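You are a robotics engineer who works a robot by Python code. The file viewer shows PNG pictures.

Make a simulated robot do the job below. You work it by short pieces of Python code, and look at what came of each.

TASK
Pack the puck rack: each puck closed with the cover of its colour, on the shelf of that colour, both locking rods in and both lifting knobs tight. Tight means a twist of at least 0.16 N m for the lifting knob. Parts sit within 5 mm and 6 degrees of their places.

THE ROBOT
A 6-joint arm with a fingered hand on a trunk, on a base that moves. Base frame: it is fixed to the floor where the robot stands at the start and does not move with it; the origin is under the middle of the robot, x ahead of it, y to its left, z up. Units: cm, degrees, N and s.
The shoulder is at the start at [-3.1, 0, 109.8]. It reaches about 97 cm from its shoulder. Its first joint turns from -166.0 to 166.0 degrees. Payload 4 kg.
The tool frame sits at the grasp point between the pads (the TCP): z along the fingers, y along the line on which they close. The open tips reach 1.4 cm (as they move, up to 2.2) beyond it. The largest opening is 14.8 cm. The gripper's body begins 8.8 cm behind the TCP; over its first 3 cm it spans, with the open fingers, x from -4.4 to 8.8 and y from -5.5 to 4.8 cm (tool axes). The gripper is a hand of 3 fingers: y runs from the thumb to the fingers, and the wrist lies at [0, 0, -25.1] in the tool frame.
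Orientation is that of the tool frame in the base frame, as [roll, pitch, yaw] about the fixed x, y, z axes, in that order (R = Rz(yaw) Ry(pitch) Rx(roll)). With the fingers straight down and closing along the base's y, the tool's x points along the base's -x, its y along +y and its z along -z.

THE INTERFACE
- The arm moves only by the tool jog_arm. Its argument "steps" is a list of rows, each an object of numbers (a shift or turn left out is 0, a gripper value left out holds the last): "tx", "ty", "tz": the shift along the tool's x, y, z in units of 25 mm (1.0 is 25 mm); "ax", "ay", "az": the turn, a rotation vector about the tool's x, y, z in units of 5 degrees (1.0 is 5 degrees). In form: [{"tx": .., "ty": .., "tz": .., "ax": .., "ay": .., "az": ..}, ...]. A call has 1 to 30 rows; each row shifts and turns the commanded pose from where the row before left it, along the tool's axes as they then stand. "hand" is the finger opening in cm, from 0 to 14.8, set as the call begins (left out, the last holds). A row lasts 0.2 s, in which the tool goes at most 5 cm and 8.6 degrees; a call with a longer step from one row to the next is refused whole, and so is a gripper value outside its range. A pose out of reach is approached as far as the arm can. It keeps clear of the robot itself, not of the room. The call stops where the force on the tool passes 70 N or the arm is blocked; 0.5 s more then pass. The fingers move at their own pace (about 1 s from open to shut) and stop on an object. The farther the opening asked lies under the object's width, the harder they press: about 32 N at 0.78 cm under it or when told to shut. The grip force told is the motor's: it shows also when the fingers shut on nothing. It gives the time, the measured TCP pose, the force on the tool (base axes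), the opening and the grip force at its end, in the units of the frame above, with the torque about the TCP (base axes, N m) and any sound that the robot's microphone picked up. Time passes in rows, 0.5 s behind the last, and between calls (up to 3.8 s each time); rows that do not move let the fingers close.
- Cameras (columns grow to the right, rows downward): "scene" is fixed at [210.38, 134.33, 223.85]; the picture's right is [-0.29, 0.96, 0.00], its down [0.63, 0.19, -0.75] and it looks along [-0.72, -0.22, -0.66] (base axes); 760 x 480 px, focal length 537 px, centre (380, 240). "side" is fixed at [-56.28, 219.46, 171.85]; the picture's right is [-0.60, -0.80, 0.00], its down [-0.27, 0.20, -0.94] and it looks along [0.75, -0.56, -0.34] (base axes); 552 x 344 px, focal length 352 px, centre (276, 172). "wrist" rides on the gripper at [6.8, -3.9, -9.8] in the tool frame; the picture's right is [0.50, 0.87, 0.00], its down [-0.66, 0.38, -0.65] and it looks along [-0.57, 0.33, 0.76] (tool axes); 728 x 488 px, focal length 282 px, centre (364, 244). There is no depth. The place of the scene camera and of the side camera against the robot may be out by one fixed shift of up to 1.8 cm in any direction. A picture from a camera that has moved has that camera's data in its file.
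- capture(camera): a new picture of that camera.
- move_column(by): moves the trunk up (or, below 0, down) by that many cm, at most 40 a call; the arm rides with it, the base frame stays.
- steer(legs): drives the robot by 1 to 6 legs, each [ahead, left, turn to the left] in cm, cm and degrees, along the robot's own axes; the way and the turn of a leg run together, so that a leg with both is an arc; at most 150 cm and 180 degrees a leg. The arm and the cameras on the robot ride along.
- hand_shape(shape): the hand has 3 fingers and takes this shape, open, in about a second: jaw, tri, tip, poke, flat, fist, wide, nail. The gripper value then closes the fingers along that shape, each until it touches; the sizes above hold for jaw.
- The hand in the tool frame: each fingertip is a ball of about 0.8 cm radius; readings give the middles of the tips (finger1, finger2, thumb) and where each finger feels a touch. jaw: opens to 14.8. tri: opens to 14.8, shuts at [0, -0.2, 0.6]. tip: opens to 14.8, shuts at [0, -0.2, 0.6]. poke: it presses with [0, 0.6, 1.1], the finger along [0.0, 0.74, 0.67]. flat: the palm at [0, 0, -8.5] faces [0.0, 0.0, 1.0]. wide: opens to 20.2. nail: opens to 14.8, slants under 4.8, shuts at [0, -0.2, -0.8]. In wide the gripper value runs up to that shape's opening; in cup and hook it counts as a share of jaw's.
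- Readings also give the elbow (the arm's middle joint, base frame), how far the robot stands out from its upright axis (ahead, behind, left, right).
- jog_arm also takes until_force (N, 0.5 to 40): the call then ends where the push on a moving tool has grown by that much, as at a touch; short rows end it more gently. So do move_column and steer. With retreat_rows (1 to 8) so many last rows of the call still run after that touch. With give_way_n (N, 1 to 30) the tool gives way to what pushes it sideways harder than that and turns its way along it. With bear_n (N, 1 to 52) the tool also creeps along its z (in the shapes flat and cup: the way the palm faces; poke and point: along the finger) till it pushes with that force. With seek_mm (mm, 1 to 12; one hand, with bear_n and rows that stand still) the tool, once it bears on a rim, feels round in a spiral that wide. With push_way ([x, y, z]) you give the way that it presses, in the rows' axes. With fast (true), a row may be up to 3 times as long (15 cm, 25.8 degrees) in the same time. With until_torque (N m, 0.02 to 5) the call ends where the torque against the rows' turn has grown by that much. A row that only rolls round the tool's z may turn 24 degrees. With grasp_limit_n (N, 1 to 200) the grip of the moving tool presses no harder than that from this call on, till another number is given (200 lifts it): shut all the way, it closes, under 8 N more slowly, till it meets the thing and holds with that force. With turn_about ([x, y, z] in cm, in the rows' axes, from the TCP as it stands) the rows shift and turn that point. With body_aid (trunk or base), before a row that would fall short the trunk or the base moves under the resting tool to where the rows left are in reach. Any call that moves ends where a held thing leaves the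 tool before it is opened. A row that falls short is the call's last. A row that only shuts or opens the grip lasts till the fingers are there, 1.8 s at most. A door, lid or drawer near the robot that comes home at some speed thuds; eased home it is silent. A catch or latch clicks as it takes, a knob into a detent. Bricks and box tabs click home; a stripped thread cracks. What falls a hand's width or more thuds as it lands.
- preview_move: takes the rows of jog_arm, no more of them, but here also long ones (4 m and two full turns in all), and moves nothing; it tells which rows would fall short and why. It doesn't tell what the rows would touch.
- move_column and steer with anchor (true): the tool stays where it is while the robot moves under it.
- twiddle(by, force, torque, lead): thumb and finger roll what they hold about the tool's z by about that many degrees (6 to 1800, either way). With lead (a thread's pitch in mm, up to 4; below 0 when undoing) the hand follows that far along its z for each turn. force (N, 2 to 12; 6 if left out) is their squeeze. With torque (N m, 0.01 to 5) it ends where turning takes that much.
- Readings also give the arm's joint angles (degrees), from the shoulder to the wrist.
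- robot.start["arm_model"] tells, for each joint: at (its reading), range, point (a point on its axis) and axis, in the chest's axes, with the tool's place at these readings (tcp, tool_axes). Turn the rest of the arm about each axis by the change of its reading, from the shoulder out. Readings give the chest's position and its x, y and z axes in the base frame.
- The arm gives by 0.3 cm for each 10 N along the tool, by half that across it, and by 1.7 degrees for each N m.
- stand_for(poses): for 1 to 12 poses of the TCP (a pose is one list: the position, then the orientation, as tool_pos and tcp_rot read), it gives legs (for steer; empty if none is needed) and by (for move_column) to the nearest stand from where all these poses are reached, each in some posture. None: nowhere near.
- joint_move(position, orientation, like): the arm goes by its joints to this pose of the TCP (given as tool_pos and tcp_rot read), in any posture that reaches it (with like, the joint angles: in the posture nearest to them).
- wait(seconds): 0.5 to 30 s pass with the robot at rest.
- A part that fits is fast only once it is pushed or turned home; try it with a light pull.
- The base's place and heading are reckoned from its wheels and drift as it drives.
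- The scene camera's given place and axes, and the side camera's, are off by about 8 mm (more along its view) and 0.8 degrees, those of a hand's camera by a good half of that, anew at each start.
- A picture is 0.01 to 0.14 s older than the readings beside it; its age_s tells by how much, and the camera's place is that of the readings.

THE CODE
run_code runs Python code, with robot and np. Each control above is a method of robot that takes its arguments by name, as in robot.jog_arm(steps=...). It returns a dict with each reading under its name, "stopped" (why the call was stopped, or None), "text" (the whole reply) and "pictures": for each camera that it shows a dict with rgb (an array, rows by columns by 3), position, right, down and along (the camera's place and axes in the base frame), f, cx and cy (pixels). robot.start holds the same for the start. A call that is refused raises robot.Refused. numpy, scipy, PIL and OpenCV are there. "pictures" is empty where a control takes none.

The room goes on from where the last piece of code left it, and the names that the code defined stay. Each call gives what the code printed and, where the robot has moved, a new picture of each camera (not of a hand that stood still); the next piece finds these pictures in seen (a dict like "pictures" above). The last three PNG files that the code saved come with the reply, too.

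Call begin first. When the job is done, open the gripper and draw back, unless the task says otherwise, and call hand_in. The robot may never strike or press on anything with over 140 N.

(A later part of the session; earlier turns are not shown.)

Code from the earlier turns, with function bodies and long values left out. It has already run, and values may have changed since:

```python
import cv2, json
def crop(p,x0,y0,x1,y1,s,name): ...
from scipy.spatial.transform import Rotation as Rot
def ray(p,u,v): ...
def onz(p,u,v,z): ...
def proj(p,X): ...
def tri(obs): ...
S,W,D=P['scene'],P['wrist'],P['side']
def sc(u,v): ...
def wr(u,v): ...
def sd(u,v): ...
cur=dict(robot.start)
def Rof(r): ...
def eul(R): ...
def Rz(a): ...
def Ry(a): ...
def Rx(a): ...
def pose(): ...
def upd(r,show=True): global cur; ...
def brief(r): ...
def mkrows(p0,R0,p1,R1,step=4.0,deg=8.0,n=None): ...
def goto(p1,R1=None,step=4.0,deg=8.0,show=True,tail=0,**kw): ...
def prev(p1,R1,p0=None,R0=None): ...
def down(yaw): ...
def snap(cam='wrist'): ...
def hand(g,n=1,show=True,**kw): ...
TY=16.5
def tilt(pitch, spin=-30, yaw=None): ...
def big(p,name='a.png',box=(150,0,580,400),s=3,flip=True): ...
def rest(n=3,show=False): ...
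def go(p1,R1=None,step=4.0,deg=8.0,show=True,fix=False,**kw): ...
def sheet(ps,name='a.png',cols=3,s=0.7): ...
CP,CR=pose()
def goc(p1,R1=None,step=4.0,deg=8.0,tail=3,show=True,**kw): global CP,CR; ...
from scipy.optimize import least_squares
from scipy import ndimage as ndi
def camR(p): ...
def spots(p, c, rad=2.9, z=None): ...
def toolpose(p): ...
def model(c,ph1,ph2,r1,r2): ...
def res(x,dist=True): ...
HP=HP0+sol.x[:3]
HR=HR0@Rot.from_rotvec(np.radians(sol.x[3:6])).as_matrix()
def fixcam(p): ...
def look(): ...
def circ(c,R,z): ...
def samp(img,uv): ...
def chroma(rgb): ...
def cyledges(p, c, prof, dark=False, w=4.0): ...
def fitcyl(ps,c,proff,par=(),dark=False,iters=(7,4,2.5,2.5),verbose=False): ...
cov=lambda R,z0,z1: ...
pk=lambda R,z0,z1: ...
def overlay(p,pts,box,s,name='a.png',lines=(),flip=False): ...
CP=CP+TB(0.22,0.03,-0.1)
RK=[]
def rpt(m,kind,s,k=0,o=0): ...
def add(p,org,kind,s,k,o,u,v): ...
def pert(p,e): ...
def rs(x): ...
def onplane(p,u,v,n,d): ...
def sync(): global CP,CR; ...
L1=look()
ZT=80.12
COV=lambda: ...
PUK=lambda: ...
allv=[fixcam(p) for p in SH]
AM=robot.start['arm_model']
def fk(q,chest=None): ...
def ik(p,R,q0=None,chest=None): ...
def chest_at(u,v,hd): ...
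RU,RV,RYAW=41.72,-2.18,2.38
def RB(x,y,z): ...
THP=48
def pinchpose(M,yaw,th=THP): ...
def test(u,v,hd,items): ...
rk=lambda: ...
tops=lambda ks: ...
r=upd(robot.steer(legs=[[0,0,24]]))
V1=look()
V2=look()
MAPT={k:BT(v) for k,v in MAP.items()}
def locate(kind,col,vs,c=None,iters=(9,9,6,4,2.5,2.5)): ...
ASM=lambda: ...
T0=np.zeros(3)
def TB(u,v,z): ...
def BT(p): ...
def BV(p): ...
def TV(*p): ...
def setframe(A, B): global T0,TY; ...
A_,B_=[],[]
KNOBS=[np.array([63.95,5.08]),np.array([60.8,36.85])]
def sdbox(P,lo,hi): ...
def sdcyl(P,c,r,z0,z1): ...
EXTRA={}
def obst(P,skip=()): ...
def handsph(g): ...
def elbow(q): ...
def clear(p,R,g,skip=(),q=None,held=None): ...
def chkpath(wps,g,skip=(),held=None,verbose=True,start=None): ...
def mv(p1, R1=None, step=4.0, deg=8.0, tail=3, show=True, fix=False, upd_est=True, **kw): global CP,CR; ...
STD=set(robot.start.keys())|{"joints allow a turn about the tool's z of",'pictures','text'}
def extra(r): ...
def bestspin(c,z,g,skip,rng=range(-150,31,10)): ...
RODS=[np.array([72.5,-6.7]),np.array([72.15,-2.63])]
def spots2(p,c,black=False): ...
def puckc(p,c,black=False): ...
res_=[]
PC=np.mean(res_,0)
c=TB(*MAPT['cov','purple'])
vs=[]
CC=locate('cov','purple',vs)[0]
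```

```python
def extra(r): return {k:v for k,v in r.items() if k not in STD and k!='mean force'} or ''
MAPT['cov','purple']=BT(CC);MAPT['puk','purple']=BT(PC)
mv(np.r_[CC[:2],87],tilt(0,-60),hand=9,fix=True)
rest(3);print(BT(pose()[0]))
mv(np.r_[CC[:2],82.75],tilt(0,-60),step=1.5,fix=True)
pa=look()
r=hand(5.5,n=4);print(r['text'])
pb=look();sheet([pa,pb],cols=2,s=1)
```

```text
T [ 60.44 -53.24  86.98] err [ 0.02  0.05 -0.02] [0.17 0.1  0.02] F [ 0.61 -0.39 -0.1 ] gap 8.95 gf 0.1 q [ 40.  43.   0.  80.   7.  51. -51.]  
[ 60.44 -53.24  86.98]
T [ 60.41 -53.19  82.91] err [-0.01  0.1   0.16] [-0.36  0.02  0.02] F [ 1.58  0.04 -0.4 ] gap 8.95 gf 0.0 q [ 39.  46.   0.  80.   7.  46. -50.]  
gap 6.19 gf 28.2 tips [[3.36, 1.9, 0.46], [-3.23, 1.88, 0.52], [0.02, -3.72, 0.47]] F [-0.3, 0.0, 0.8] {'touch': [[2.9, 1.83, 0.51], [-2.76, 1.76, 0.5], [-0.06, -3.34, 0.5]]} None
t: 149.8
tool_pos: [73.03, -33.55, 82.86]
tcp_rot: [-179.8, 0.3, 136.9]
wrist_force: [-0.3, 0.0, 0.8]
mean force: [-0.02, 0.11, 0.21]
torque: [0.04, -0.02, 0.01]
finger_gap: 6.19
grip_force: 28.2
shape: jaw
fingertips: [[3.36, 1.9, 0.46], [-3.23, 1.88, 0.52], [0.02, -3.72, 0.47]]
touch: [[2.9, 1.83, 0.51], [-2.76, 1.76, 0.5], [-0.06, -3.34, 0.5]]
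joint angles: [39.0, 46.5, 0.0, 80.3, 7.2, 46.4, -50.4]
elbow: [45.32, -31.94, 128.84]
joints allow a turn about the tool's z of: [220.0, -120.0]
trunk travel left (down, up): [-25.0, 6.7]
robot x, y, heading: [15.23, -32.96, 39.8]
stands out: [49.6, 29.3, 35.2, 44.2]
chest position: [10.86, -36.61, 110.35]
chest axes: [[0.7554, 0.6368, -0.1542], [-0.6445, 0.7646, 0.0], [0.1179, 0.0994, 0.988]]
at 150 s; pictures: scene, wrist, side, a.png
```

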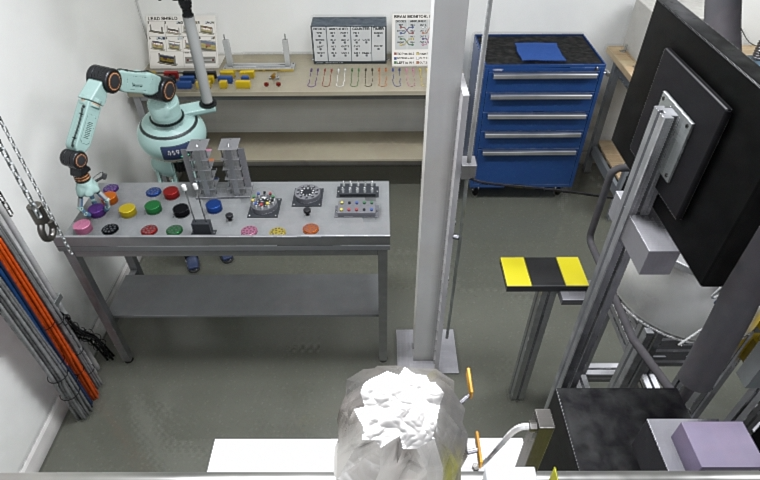

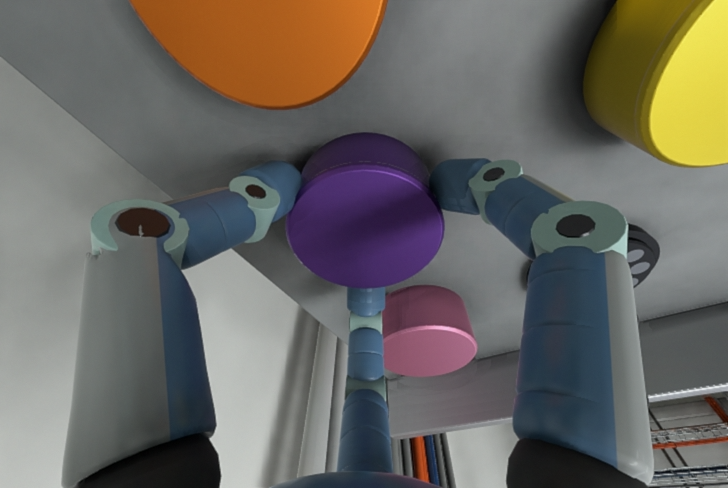

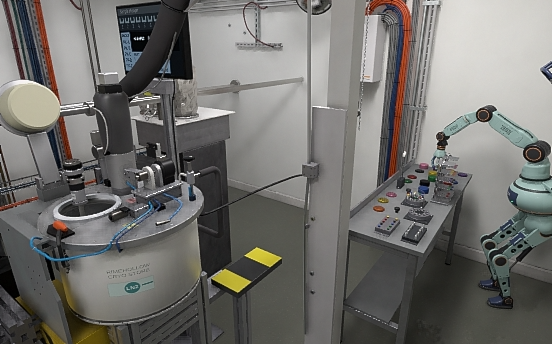

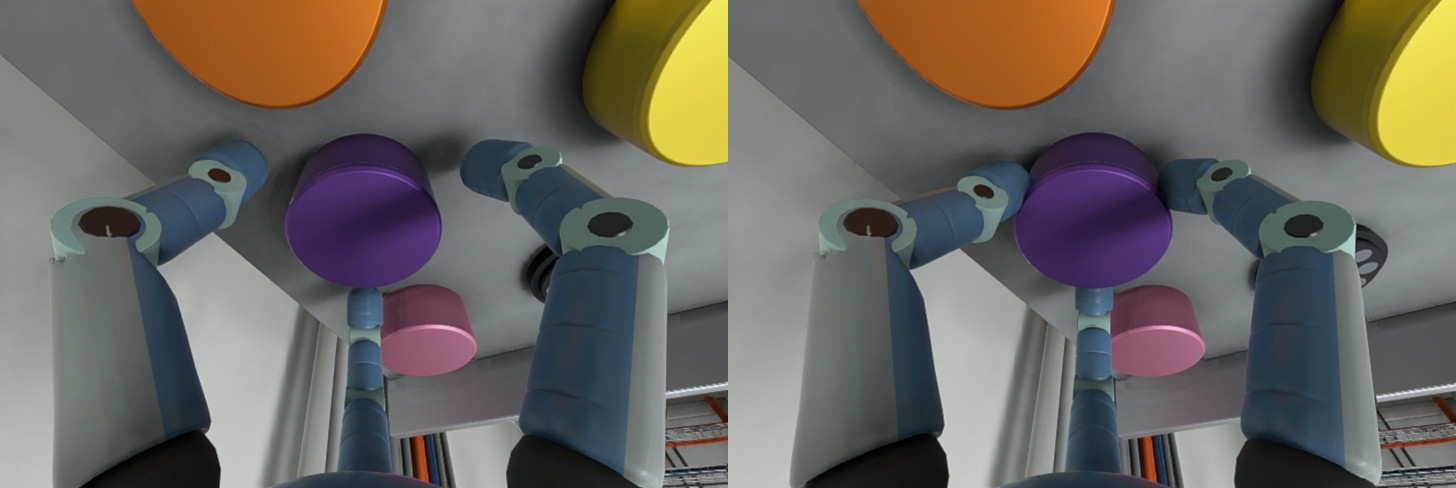

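```python
def mf(r=None): return BV((r or cur).get('mean force',[np.nan]*3))
def tcen(r=None):
    t=np.array((r or cur)['touch'])[:,:2]
    s=least_squares(lambda x:np.linalg.norm(t-x[:2],axis=1)-x[2],[0,0,3.3]);return s.x
def inhand(p,dz,col,prof=None):
    # centre of held cylinder in the tool frame from its top outline
    q=dict(p);F=np.diag([1,-1,-1.])
    q.update(position=F@HP,right=F@HR[:,0],down=F@HR[:,1],along=F@HR[:,2])
    pr=lambda:[(3.32,-dz+0.0),(3.32,-dz+3.1),(3.27,-dz+3.21),(3.17,-dz+3.25)]
    x,n,e=fitcyl([q],[0,0,0],pr,dark=col=='black',iters=(6,4,2.5))
    return None if x is None else (np.array([x[0],-x[1]]),n,round(e,2))
dz=pose()[0][2]-ZT
cen=[tcen()]
mv(np.r_[CC[:2],89],step=2);r=upd(robot.wait(seconds=1),False);print(mf(r),r['touch'],tcen(r));cen.append(tcen(r))
p=look();print(inhand(p,dz,'purple'))
del MAPT['cov','purple']
mv(np.r_[PC[:2],89],tilt(0,-70));r=rest();cen.append(tcen(r));print(np.array(cen))
off=np.mean(cen,0)[:2]
tg=np.r_[PC[:2],85.0]-CR@np.r_[off,0]
mv(tg,step=1.5,fix=True)
pa=look();print(inhand(pa,dz,'purple'))
im=overlay(pa,[circ(PC,3.35,80.9),circ(PC,3.35,80.12)],(250,80,480,310),5)
```

```text
T [ 60.22 -53.45  89.09] err [-0.2  -0.15  0.09] [-0.25  0.02  0.01] F [ 0.02  0.41 -1.2 ] gap 6.19 gf 28.3 q [ 40.  41.   0.  80.   7.  52. -50.]  {'touch': [[2.95, 1.66, 0.47], [-2.81, 1.76, 0.53], [-0.03, -3.36, 0.43]]}
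[-0.15 -0.05 -0.9 ] [[2.99, 1.64, 0.48], [-2.74, 1.71, 0.5], [-0.05, -3.43, 0.5]] [ 0.1  -0.08  3.36]
(array([-0.01, -0.  ]), 34, np.float64(0.24))
T [ 42.99 -54.45  88.86] err [ 0.1  -0.11 -0.14] [-0.    0.   -0.18] F [-0.7   0.11 -0.5 ] gap 6.19 gf 27.8 q [ 48.  23.   0. 117.  12.  34. -54.]  {'touch': [[2.89, 1.73, 0.5], [-2.87, 1.73, 0.61], [0.08, -3.32, 0.5]]}
[[ 0.09  0.01  3.35]
 [ 0.1  -0.08  3.36]
 [ 0.06 -0.02  3.28]]
T [ 42.95 -54.41  84.98] err [-0.   -0.   -0.02] [-0.    0.   -0.03] F [ 0.18  0.26 -0.8 ] gap 6.19 gf 28.6 q [ 47.  28.   0. 118.  13.  29. -55.]  {'touch': [[2.93, 1.67, 0.57], [-2.78, 1.75, 0.47], [-0.02, -3.31, 0.51]]}
(array([-0.  , -0.01]), 32, np.float64(0.25))
at 156 s; pictures: scene, wrist, side, a.png
```

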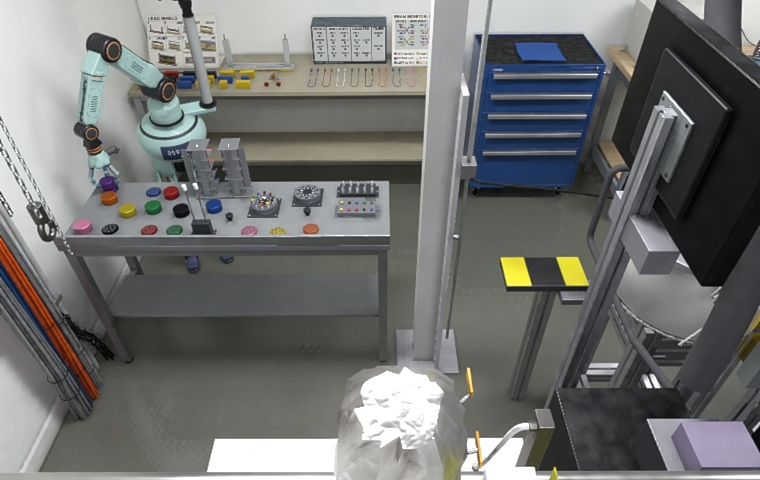

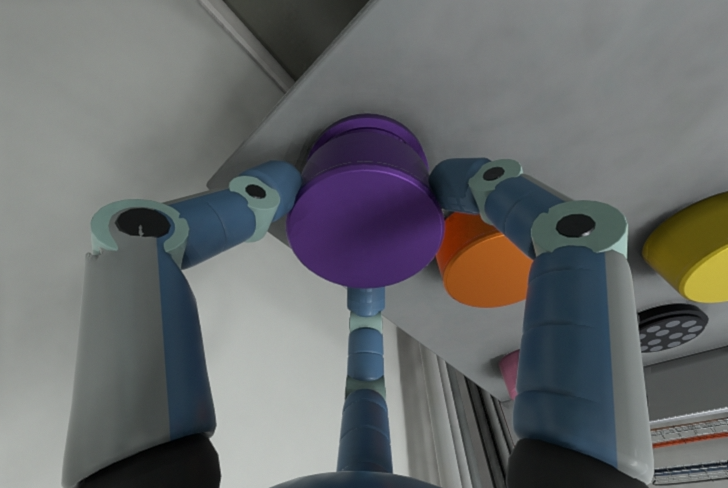

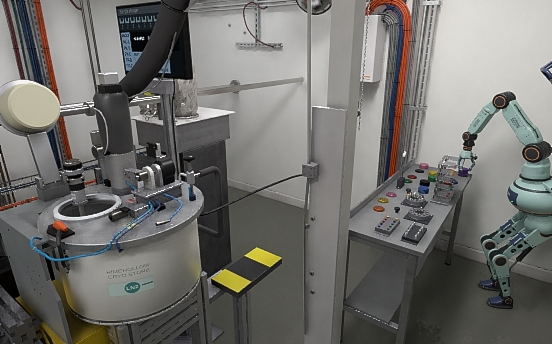

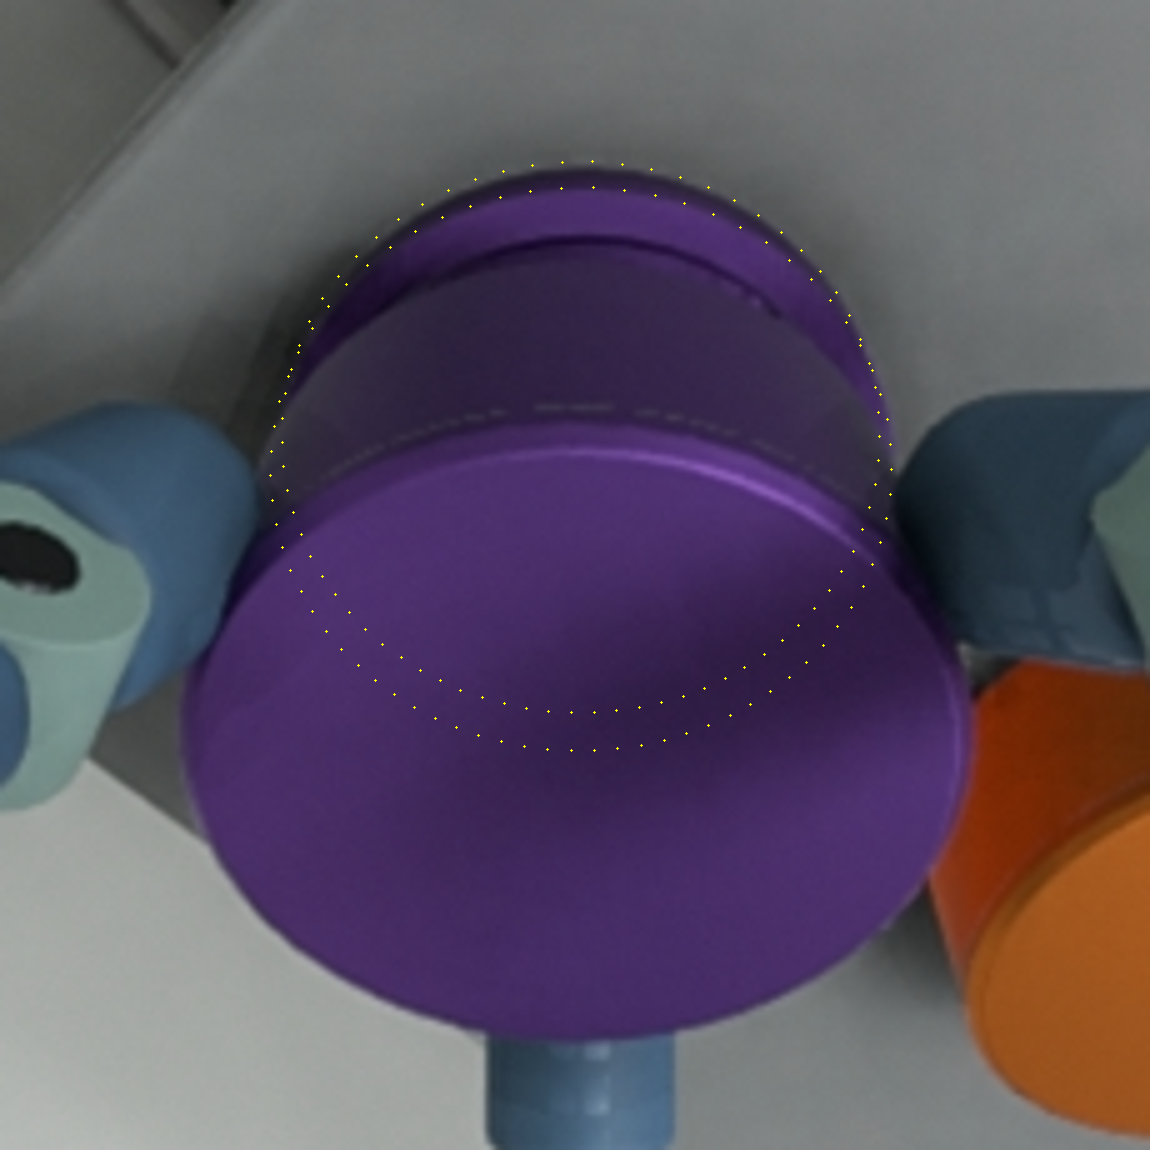

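```python
def nudge(d,n=1,tail=3,**kw):
    # relative move of the commanded pose (base axes), no estimate update
    global CP
    d=np.array(d,float)
    rows=mkrows(CP,CR,CP+d,CR,n=n)+[dict(tx=0.0)]*tail
    r=robot.jog_arm(steps=rows,**kw);upd(r,False);CP=CP+d
    return r
def line(r,tag=''):
    print(tag,'cmd',BT(CP),'pos',BT(r['tool_pos']),'F',mf(r),'T',BV(r['torque']),'gap',r['finger_gap'],'gf',r['grip_force'],r['stopped'] or '',{k:v for k,v in r.items() if k not in STD and k not in('mean force','touch')} or '')
r=nudge([0,0,-0.6],n=2);line(r)
for i in range(16):
    r=nudge([0,0,-0.1]);line(r)
    if mf(r)[2]>18 or r['stopped']: break
print(r['text'])
pa=look();overlay(pa,[circ(PC,3.35,80.9),circ(PC,3.35,80.12)],(250,80,480,310),5);
```

```text
cmd [ 42.95 -54.41  84.39] pos [ 42.83 -54.35  84.39] F [-0.05  0.33 -0.84] T [-0.03  0.01 -0.02] gap 6.19 gf 28.3  
 cmd [ 42.95 -54.41  84.29] pos [ 42.9  -54.31  84.34] F [ 0.03  0.16 -0.45] T [ 0.03 -0.03  0.02] gap 6.19 gf 27.8  
 cmd [ 42.95 -54.41  84.19] pos [ 42.89 -54.3   84.34] F [ 0.13 -0.3  -0.61] T [-0.01  0.01 -0.01] gap 6.19 gf 28.4  
 cmd [ 42.95 -54.41  84.09] pos [ 42.86 -54.35  84.16] F [ 0.08  0.46 -0.82] T [-0.01 -0.02  0.04] gap 6.19 gf 28.4  
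 cmd [ 42.95 -54.41  83.99] pos [ 42.98 -54.37  84.1 ] F [ 0.03  0.25 -0.96] T [-0.03 -0.03  0.05] gap 6.19 gf 28.2  
 cmd [ 42.95 -54.41  83.89] pos [ 42.98 -54.41  83.99] F [ 0.01  0.02 -0.42] T [-0.02  0.01 -0.01] gap 6.21 gf 28.8  
 cmd [ 42.95 -54.41  83.79] pos [ 43.   -54.41  83.88] F [-0.23  0.17 -0.14] T [-0.01  0.01  0.01] gap 6.21 gf 28.7  
 cmd [ 42.95 -54.41  83.69] pos [ 42.97 -54.35  83.78] F [-0.01  0.36 -0.27] T [-0.01  0.    0.  ] gap 6.21 gf 28.9  
 cmd [ 42.95 -54.41  83.59] pos [ 42.97 -54.35  83.78] F [ 0.34  0.25 -0.58] T [ 0.   -0.03 -0.03] gap 6.21 gf 28.2  
 cmd [ 42.95 -54.41  83.49] pos [ 43.06 -54.35  83.62] F [ 0.01 -0.3   0.24] T [-0.01  0.   -0.01] gap 6.21 gf 28.7  
 cmd [ 42.95 -54.41  83.39] pos [ 42.97 -54.34  83.61] F [0.15 0.63 4.26] T [-0.01  0.07  0.04] gap 6.21 gf 29.2  {'heard': 'snap'}
 cmd [ 42.95 -54.41  83.29] pos [ 42.97 -54.34  83.61] F [-0.29  0.25  5.25] T [ 0.02  0.06 -0.02] gap 6.21 gf 29.4  
 cmd [ 42.95 -54.41  83.19] pos [ 42.96 -54.33  83.59] F [-0.14  0.21  7.76] T [-0.01  0.01  0.06] gap 6.22 gf 28.5  
 cmd [ 42.95 -54.41  83.09] pos [ 42.96 -54.33  83.58] F [-0.33  0.5  10.49] T [-0.03  0.05  0.02] gap 6.22 gf 29.7  
 cmd [ 42.95 -54.41  82.99] pos [ 42.98 -54.34  83.56] F [ 0.14  0.66 13.18] T [-0.01  0.09 -0.04] gap 6.22 gf 28.3  
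 cmd [ 42.95 -54.41  82.89] pos [ 42.95 -54.35  83.57] F [-0.51  0.33 16.2 ] T [-0.02  0.11 -0.02] gap 6.22 gf 29.1  
 cmd [ 42.95 -54.41  82.79] pos [ 42.96 -54.35  83.57] F [-0.98  0.45 15.99] T [-0.03  0.11 -0.01] gap 6.22 gf 29.0  
t: 171.7
tool_pos: [56.67, -39.73, 83.57]
tcp_rot: [-179.9, 0.1, 126.7]
wrist_force: [-0.8, 0.2, 15.8]
mean force: [-1.07, 0.15, 15.99]
torque: [-0.06, 0.1, -0.01]
finger_gap: 6.22
grip_force: 29.0
shape: jaw
fingertips: [[3.26, 1.81, 0.49], [-3.13, 1.95, 0.49], [0.07, -3.81, 0.51]]
touch: [[2.9, 1.58, 0.52], [-2.81, 1.67, 0.42], [0.03, -3.28, 0.49]]
joint angles: [46.6, 30.1, 0.0, 117.4, 14.0, 27.2, -55.4]
elbow: [38.62, -34.47, 137.39]
joints allow a turn about the tool's z of: [230.0, -110.0]
trunk travel left (down, up): [-25.0, 6.7]
robot x, y, heading: [15.23, -32.96, 39.8]
stands out: [32.8, 29.3, 35.3, 38.8]
chest position: [10.68, -36.69, 110.28]
chest axes: [[0.7556, 0.6368, -0.1536], [-0.6445, 0.7646, -0.0006], [0.1171, 0.0995, 0.9881]]
at 172 s; pictures: scene, wrist, side, a.png
```

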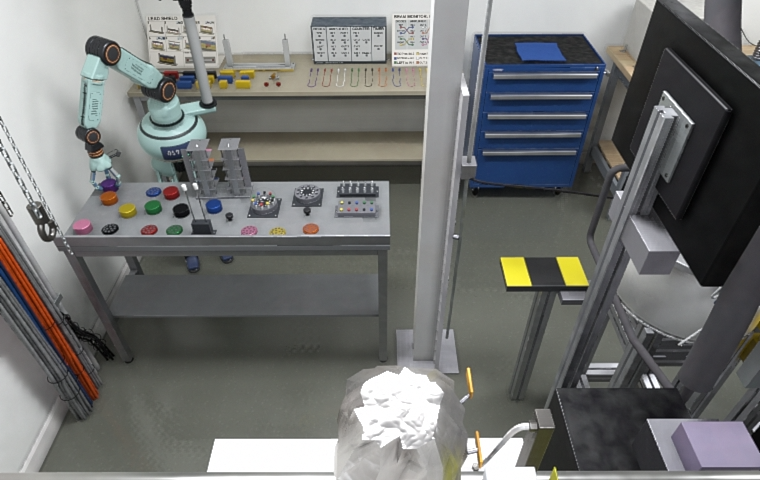

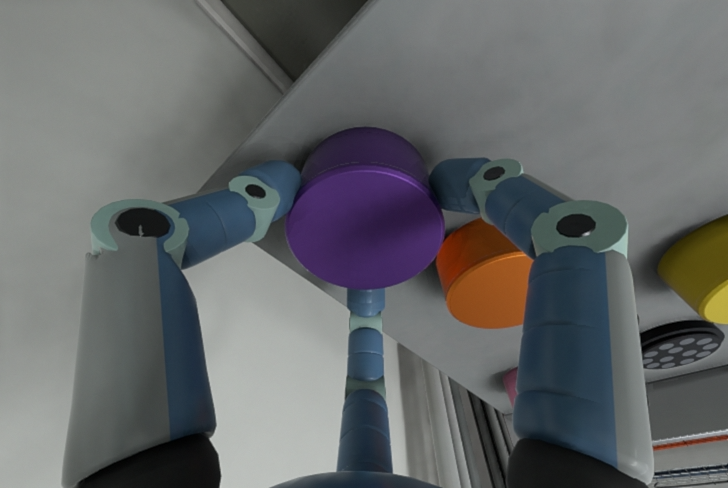

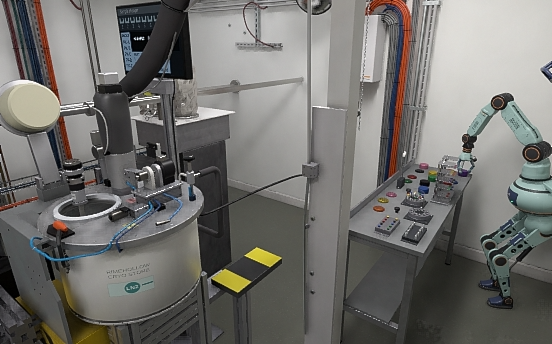

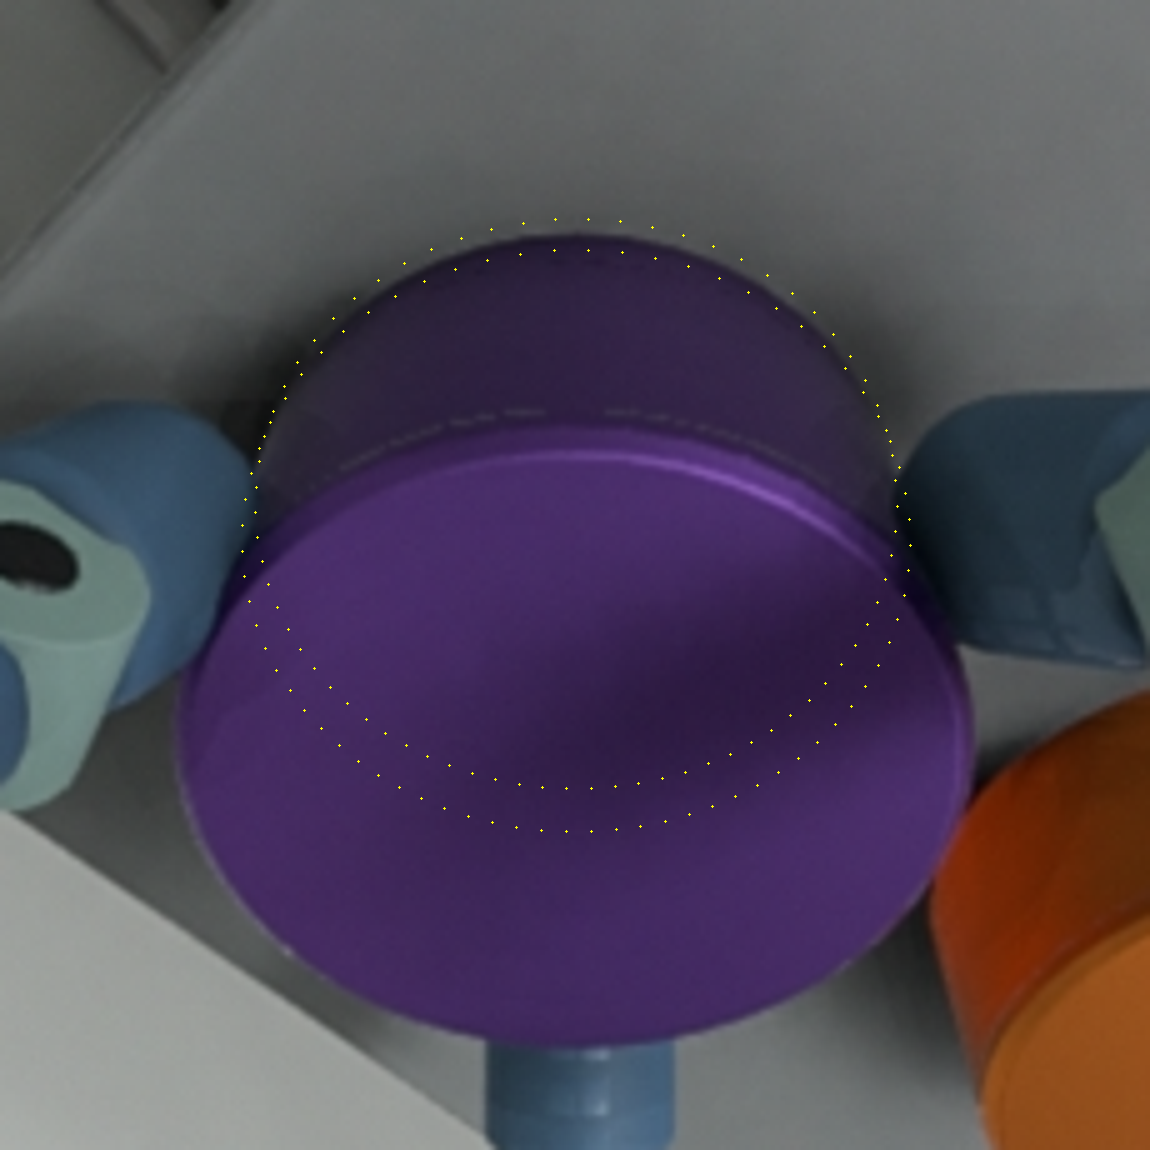

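```python
r=nudge([0,0,0.8],n=2);line(r)
r=nudge([0,0,1.5],n=3);line(r);r=upd(robot.wait(seconds=1),False);print(mf(r))
pa=look()
del MAPT['puk','purple']
HELD=np.array([[2.3*np.cos(a),2.3*np.sin(a),2.5,1.05] for a in np.radians(np.arange(0,360,30))])
wps=[(TB(43,-54,96),tilt(0,-60)),(TB(40,-30,113),tilt(0,-30)),(TB(36,0,113),tilt(0,0)),(TB(36,19,108),tilt(0,30)),(TB(39.5,19,90),tilt(0,30)),(TB(39.5,19,83.6),tilt(0,30))]
chkpath(wps,6.2,held=HELD);
print(bestspin(TB(39.5,19,0),83.6,9,[],range(-150,60,10)))
```

```text
cmd [ 42.95 -54.41  83.59] pos [ 43.12 -54.24  83.56] F [0.65 0.05 1.27] T [ 0.02  0.03 -0.01] gap 6.18 gf 28.1  
 cmd [ 42.95 -54.41  85.09] pos [ 42.97 -54.37  85.  ] F [-0.25  0.21 -1.61] T [0.   0.04 0.04] gap 6.18 gf 28.0  
[ 0.02 -0.06 -1.52]
  wp [ 43. -54.  96.] clear (2.72, ('cov', 'orange'), 65) ikerr 0.0 dq 3 q [ 48.  15.   0. 115.   9.  44. -61.]
  wp [ 40. -30. 113.] clear (10.72, ('cov', 'orange'), 66) ikerr 0.0 dq 3 q [ 14.  -8.   0. 110.   2.  69. -52.]
  wp [ 36.  -0. 113.] clear (4.51, 'shelf', 67) ikerr 0.0 dq 3 q [-27.  11.   0.  88.  -4.  74. -39.]
  wp [ 36.  19. 108.] clear (2.59, 'shelf', 69) ikerr 0.0 dq 7 q [-38.  41.   0.  46.  -6.  86. -58.]
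  wp [39.5 19.  90. ] clear (3.31, 'rack', 39) ikerr 0.0 dq 3 q [-34.  51.   0.  56.  -5.  66. -61.]
  wp [39.5 19.  83.6] clear (-0.07, 'table', 62) ikerr 0.0 dq 2 q [-34.  56.   0.  57.  -6.  60. -61.]
[(3.62, -150), (3.72, -140), (3.86, -130), (3.48, -120), (3.48, -110), (3.72, -100), (3.17, -90), (2.69, -80), (2.72, -70), (3.24, -60), (4.0, -50), (3.72, -40), (3.62, -30), (3.72, -20), (3.86, -10), (3.48, 0), (3.48, 10), (3.72, 20), (3.17, 30), (2.61, 40), (1.25, 50)]
at 175 s; pictures: scene, wrist, side
```

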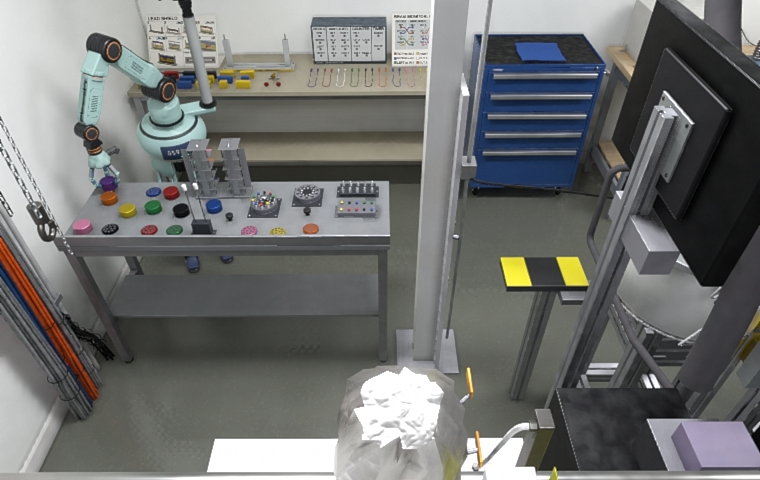

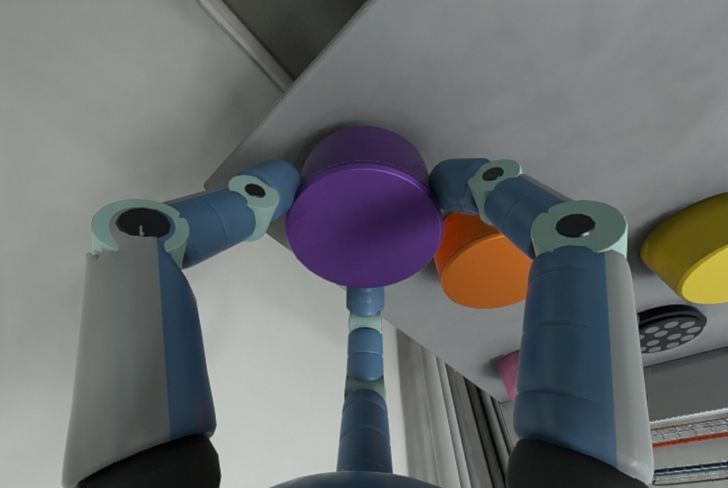

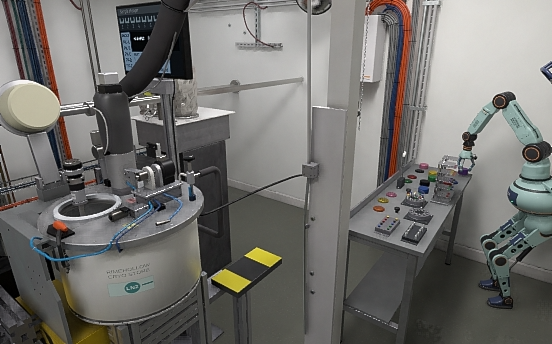

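```python
def path(wps,step=3.0,deg=8,show=False,**kw):
    for i,(p1,R1) in enumerate(wps):
        last=i==len(wps)-1
        r=mv(p1,R1,step=step,deg=deg,tail=3 if last else 0,show=show or last,**(kw if last else {k:v for k,v in kw.items() if k!='fix'}))
        if r['stopped']: print('STOPPED',r['stopped']);raise RuntimeError(r['stopped'])
    return r
path([(TB(43,-54,96),tilt(0,-60)),(TB(40,-30,113),tilt(0,-30)),(TB(36,0,113),tilt(0,-30)),(TB(36,19,113),tilt(0,-30)),(TB(39.5,19,89),tilt(0,-30))],fix=True)
pa=look()
E=np.array([TB(37.05-0.008*v,v,ZT) for v in np.linspace(0,40,41)])
overlay(pa,[E],(0,0,728,300),2);
```

```text
T [39.41 19.03 88.91] err [-0.09  0.03 -0.09] [-0.05 -0.09 -0.18] F [ 0.42 -0.34 -1.9 ] gap 6.15 gf 27.2 q [-34.  52.   0.  56.  -6.  64.  -0.]  {'touch': [[2.91, 1.7, 0.49], [-2.83, 1.75, 0.48], [-0.03, -3.33, 0.49]]}
at 188 s; pictures: scene, wrist, side, a.png
```

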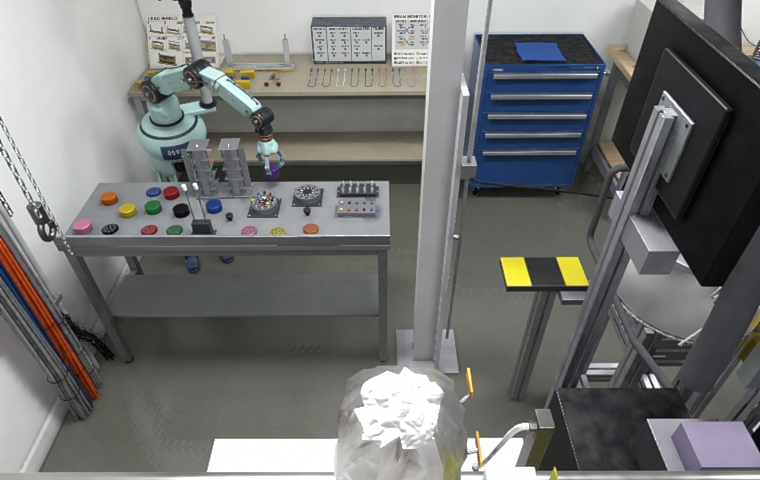

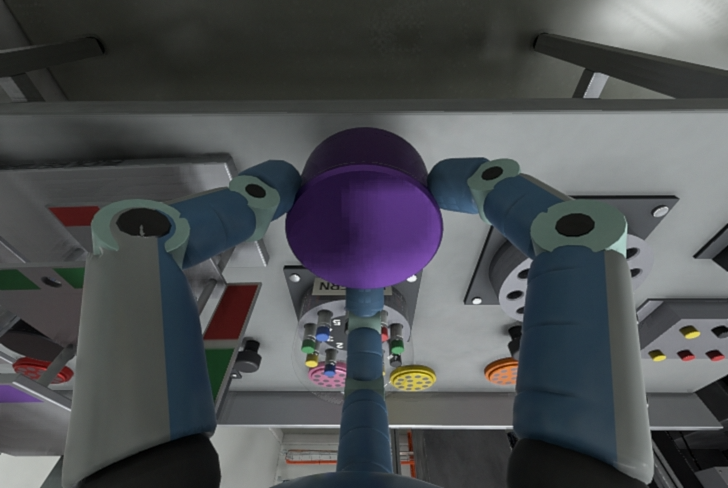

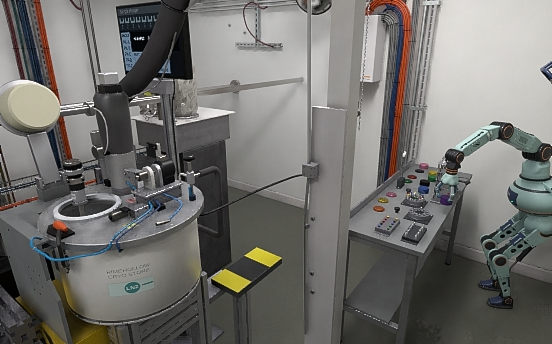

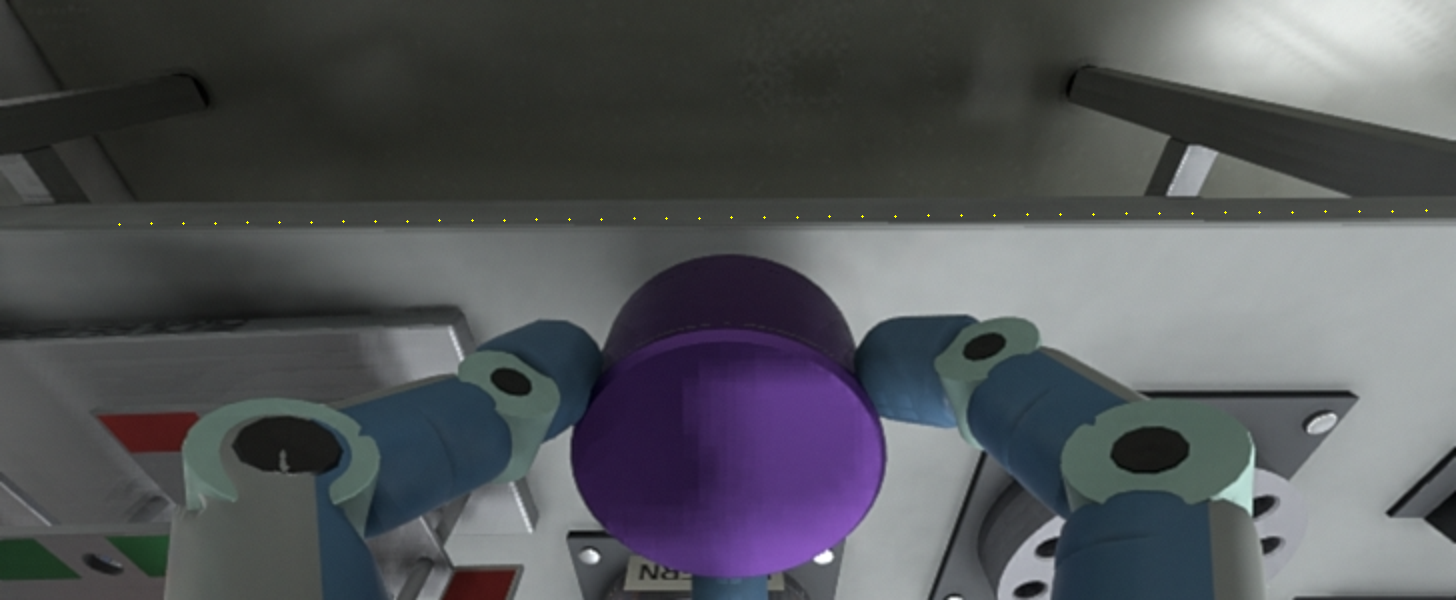

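```python
print([BT(onz(pa,*q,ZT)) for q in [(100,115),(364,113.5),(650,112)]])
EDGE=BT(onz(pa,364,113.5,ZT))[0];SU,SV=EDGE+2.7,19.0
def setdown(zc,maxn=12,fz=1.5):
    # lower in small steps until the table takes the weight
    for i in range(maxn):
        r=nudge([0,0,-0.12])
        if mf(r)[2]>fz-1.5 and r['tool_pos'][2]<zc+0.25 or mf(r)[2]>4: break
    line(r,'set');return r
mv(TB(SU,SV,84.0),step=1.5,fix=True)
setdown(83.6)
hand(9.5,n=3)
mv(TB(SU,SV,91),step=2)
MAPT['asm','purple']=np.array([SU,SV,ZT+4.03])
p1=look();a=locate('asm','purple',[p1]);print(BT(a[0]),a[1:])
R1=tilt(THP,30)
pp=TB(SU,SV,82.5)
def pinchpose(M,yaw,th=None,e1=2.25):
    R=tilt(THP if th is None else th,30,yaw);return np.array(M)-R@np.array([-e1*np.cos(np.radians(30)),-e1*0.5,0.55]),R
print(BV(R1@np.array([np.cos(np.radians(30)),0.5,0])))
wps=[(TB(32,21,96),tilt(20,0)),pinchpose(TB(SU-1.5,SV,90),TY),pinchpose(TB(SU,SV,82.5),TY)]
o=chkpath(wps,10)
for s in (-1,1):
  for k in (0,3):
    print(s,k);chkpath([pinchpose(TB(33,19,87.6+5*k),TY),pinchpose(RB(-6,s*6.5,87.6+5*k),TY+RYAW),pinchpose(RB(1.5,s*6.5,87.6+5*k),TY+RYAW)],7.6,start=(*wps[-1],o[-1][2]),skip=[('asm','purple')])
```

```text
[array([37.23,  2.4 , 80.12]), array([37.16, 18.88, 80.12]), array([37.1 , 36.44, 80.12])]
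T [39.97 19.15 84.15] err [0.11 0.15 0.15] [-0.04 -0.06 -0.13] F [-0.61  0.39 -1.4 ] gap 6.16 gf 27.2 q [-34.  57.   0.  55.  -6.  61.  -1.]  {'touch': [[2.88, 1.68, 0.44], [-2.92, 1.71, 0.56], [-0.03, -3.32, 0.51]]}
set cmd [39.92 19.09 83.61] pos [39.79 18.99 83.62] F [-0.1   0.45  3.25] T [-0.08  0.    0.02] gap 6.18 gf 27.2  
gap 9.26 gf 0.1 tips [[4.74, 2.86, 0.65], [-4.83, 2.69, 0.62], [-0.02, -5.55, 0.54]] F [0.2, -0.5, -0.8] {} None
T [39.82 19.11 90.96] err [-0.04  0.11 -0.04] [ 0.06 -0.09  0.41] F [-0.31 -0.32  0.  ] gap 9.26 gf 0.0 q [-34.  52.   0.  54.  -6.  67.  -1.]  
[39.86 19.03 84.15] (49, np.float64(0.23462417815601477))
[-0.67  0.   -0.74]
  wp [32. 21. 96.] clear (6.23, 'shelf', 37) ikerr 0.0 dq 5 q [-48.  40.   0.  73. -31.  58.  -3.]
  wp [36.45 19.   88.7 ] clear (2.68, ('asm', 'purple'), 0) ikerr 0.0 dq 8 q [-51.  48.   0.  85. -74.  55.   7.]
  wp [37.95 19.   81.2 ] clear (0.88, ('asm', 'purple'), 15) ikerr 0.0 dq 2 q [-49.  57.   0.  81. -79.  53.  12.]
-1 0
  wp [31.09 19.   86.3 ] clear (2.14, 'table', 0) ikerr 0.0 dq 2 q [-56.  50.   0.  88. -74.  57.  13.]
  wp [34.08 -9.   86.3 ] clear (4.54, 'shelf', 15) ikerr 0.0 dq 5 q [ -41.   30.    0.  142. -116.   53.   55.]
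  wp [41.58 -8.69 86.3 ] clear (-0.17, 'shelf', 19) ikerr 0.0 dq 3 q [ -30.   31.    0.  135. -122.   47.   49.]
-1 3
  wp [ 31.09  19.   101.3 ] clear (1.39, 'table', 0) ikerr 0.0 dq 2 q [-58.  35.   0.  87. -65.  64.  -2.]
  wp [ 34.08  -9.   101.3 ] clear (4.55, 'shelf', 15) ikerr 0.0 dq 5 q [-43.   2.   0. 141. -89.  47.  19.]
  wp [ 41.58  -8.69 101.3 ] clear (-0.16, 'shelf', 19) ikerr 0.0 dq 3 q [-32.   6.   0. 134. -95.  40.  14.]
1 0
  wp [31.09 19.   86.3 ] clear (2.14, 'table', 0) ikerr 0.0 dq 2 q [-56.  50.   0.  88. -74.  57.  13.]
  wp [33.54  3.99 86.3 ] clear (4.54, 'shelf', 15) ikerr 0.0 dq 5 q [-49.  37.   0. 120. -96.  51.  36.]
  wp [41.04  4.3  86.3 ] clear (-0.17, 'shelf', 34) ikerr 0.0 dq 2 q [ -40.   38.    0.  114. -100.   46.   30.]
1 3
  wp [ 31.09  19.   101.3 ] clear (1.39, 'table', 0) ikerr 0.0 dq 2 q [-58.  35.   0.  87. -65.  64.  -2.]
  wp [ 33.54   3.99 101.3 ] clear (4.55, 'shelf', 15) ikerr 0.0 dq 5 q [-51.  17.   0. 120. -77.  53.  10.]
  wp [ 41.04   4.3  101.3 ] clear (-0.16, 'shelf', 34) ikerr 0.0 dq 2 q [-42.  19.   0. 114. -80.  47.   4.]
at 199 s; pictures: scene, wrist, side
```

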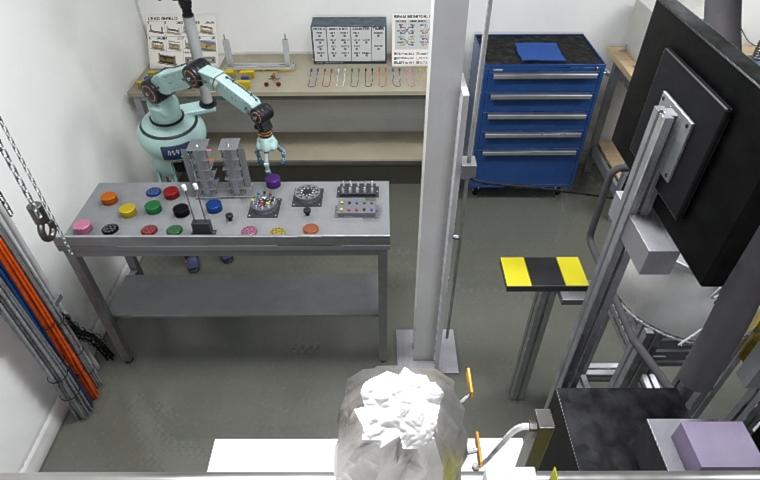

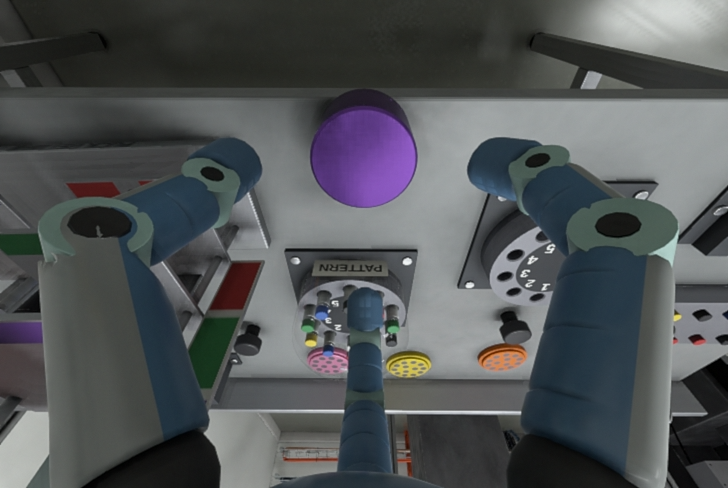

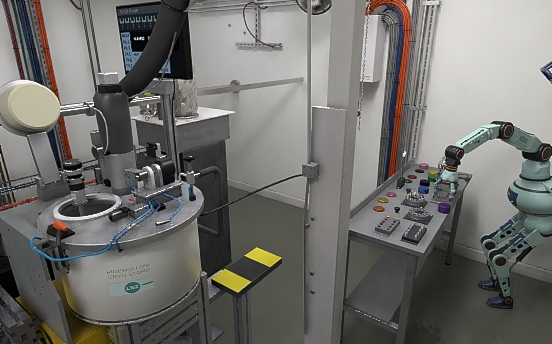

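```python
THP=50
AC=np.array([39.83,19.02])
path([(TB(32,21,96),tilt(20,0)),pinchpose(TB(AC[0]-1.5,AC[1],90),TY)],fix=True)
hand(10,n=3)
pa=look();a=locate('asm','purple',[pa]);print(BT(a[0]),a[1:])
mv(*pinchpose(TB(AC[0]-0.5,AC[1],85.5),TY),step=1.5)
mv(*pinchpose(TB(*AC,82.45),TY),step=1.0,fix=True)
pb=look();a=locate('asm','purple',[pb]);print(BT(a[0]),a[1:])
def tipsT(r=None,key='fingertips'):
    r=r or cur;return np.array([BT(np.array(r['tool_pos'])+Rof(r['tcp_rot'])@np.array(t)) for t in r[key] if t is not None and len(t)==3])
print(tipsT())
sheet([pa,pb],cols=2,s=1)
```

```text
T [36.45 18.93 88.55] err [-0.01 -0.09 -0.08] [0.05 0.26 0.48] F [-0.14  0.57 -0.5 ] gap 9.26 gf 0.1 q [-52.  49.   0.  86. -76.  56.   9.]  
gap 9.75 gf 0.0 tips [[5.0, 2.86, 0.6], [-4.95, 2.92, 0.54], [-0.01, -5.75, 0.63]] F [0.3, 0.3, 0.7] {} None
[39.88 18.92 84.15] (43, np.float64(0.23513874404102048))
T [37.54 19.19 84.28] err [0.08 0.17 0.15] [-0.07  0.29 -0.19] F [-0.41  0.02 -0.5 ] gap 9.75 gf 0.2 q [-50.  54.   0.  83. -78.  55.  12.]  
T [37.9  18.92 81.14] err [-0.06 -0.1   0.06] [-0.02 -0.21 -0.05] F [-0.3  -0.64  0.2 ] gap 9.75 gf 0.1 q [-50.  58.   0.  81. -81.  55.  15.]  
[40.98 19.31 84.15] (43, np.float64(0.3944086631138366))
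[[34.68 18.9  76.33]
 [40.13 23.93 82.96]
 [40.23 13.95 82.95]]
at 210 s; pictures: scene, wrist, side, a.png
```

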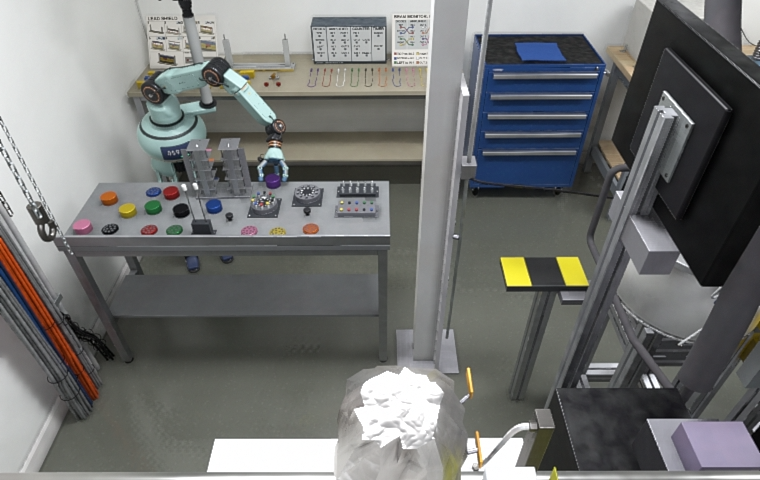

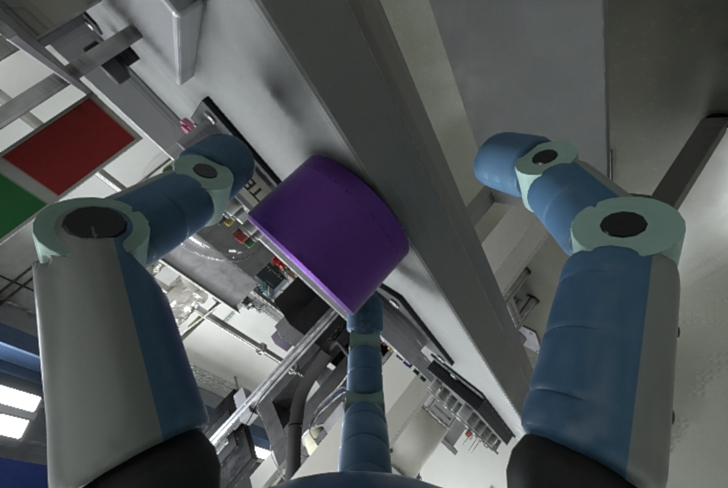

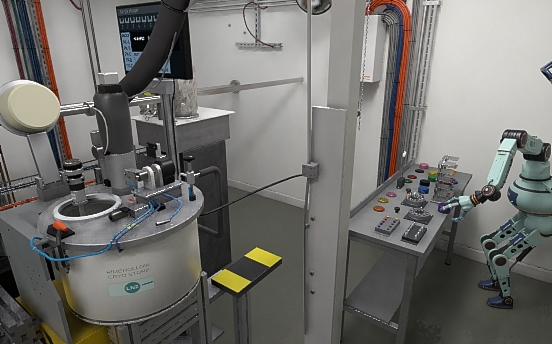

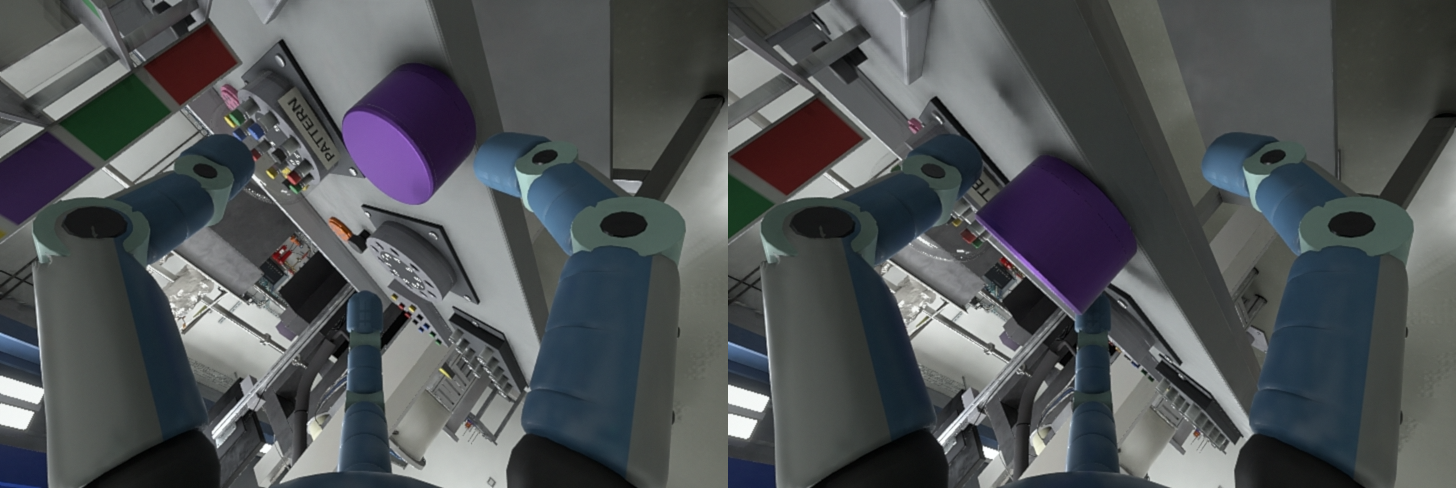

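```python
def hinfo(r=None):
    r=r or cur
    print('gap',r['finger_gap'],'gf',r['grip_force'],'F',mf(r),'T',BV(r['torque']),'pos',BT(r['tool_pos']),r['stopped'] or '',r.get('heard',''));print(' tips',tipsT(r).round(2).tolist(),' touch',r.get('touch'))
for g in (8.2,7.4,6.8):
    r=hand(g,n=4,show=False);hinfo(r)
pb=look();big(pb,'a.png',(150,80,560,380),3,False)
```

```text
gap 8.18 gf 0.0 F [0.12 0.12 0.02] T [ 0.01  0.01 -0.01] pos [37.9  18.91 81.14]  
 tips [[35.29, 18.85, 77.02], [39.93, 23.27, 82.68], [39.95, 14.66, 82.63]]  touch None
gap 7.51 gf 0.0 F [ 0.01 -0.27  0.29] T [-0.06  0.01 -0.05] pos [37.89 18.92 81.14]  
 tips [[35.45, 18.96, 77.36], [39.86, 22.99, 82.49], [39.82, 14.9, 82.46]]  touch [None, [-3.6, 1.64, 0.54], [-0.37, -4.08, 0.62]]
gap 6.97 gf 10.4 F [-1.   -0.05  1.49] T [-0.02  0.01  0.03] pos [37.9  18.93 81.11]  
 tips [[36.0, 18.91, 78.08], [39.79, 22.94, 82.4], [39.79, 15.08, 82.41]]  touch [None, [-3.59, 1.82, 0.51], [-0.33, -3.9, 0.62]]
at 214 s; pictures: scene, wrist, side, a.png
```

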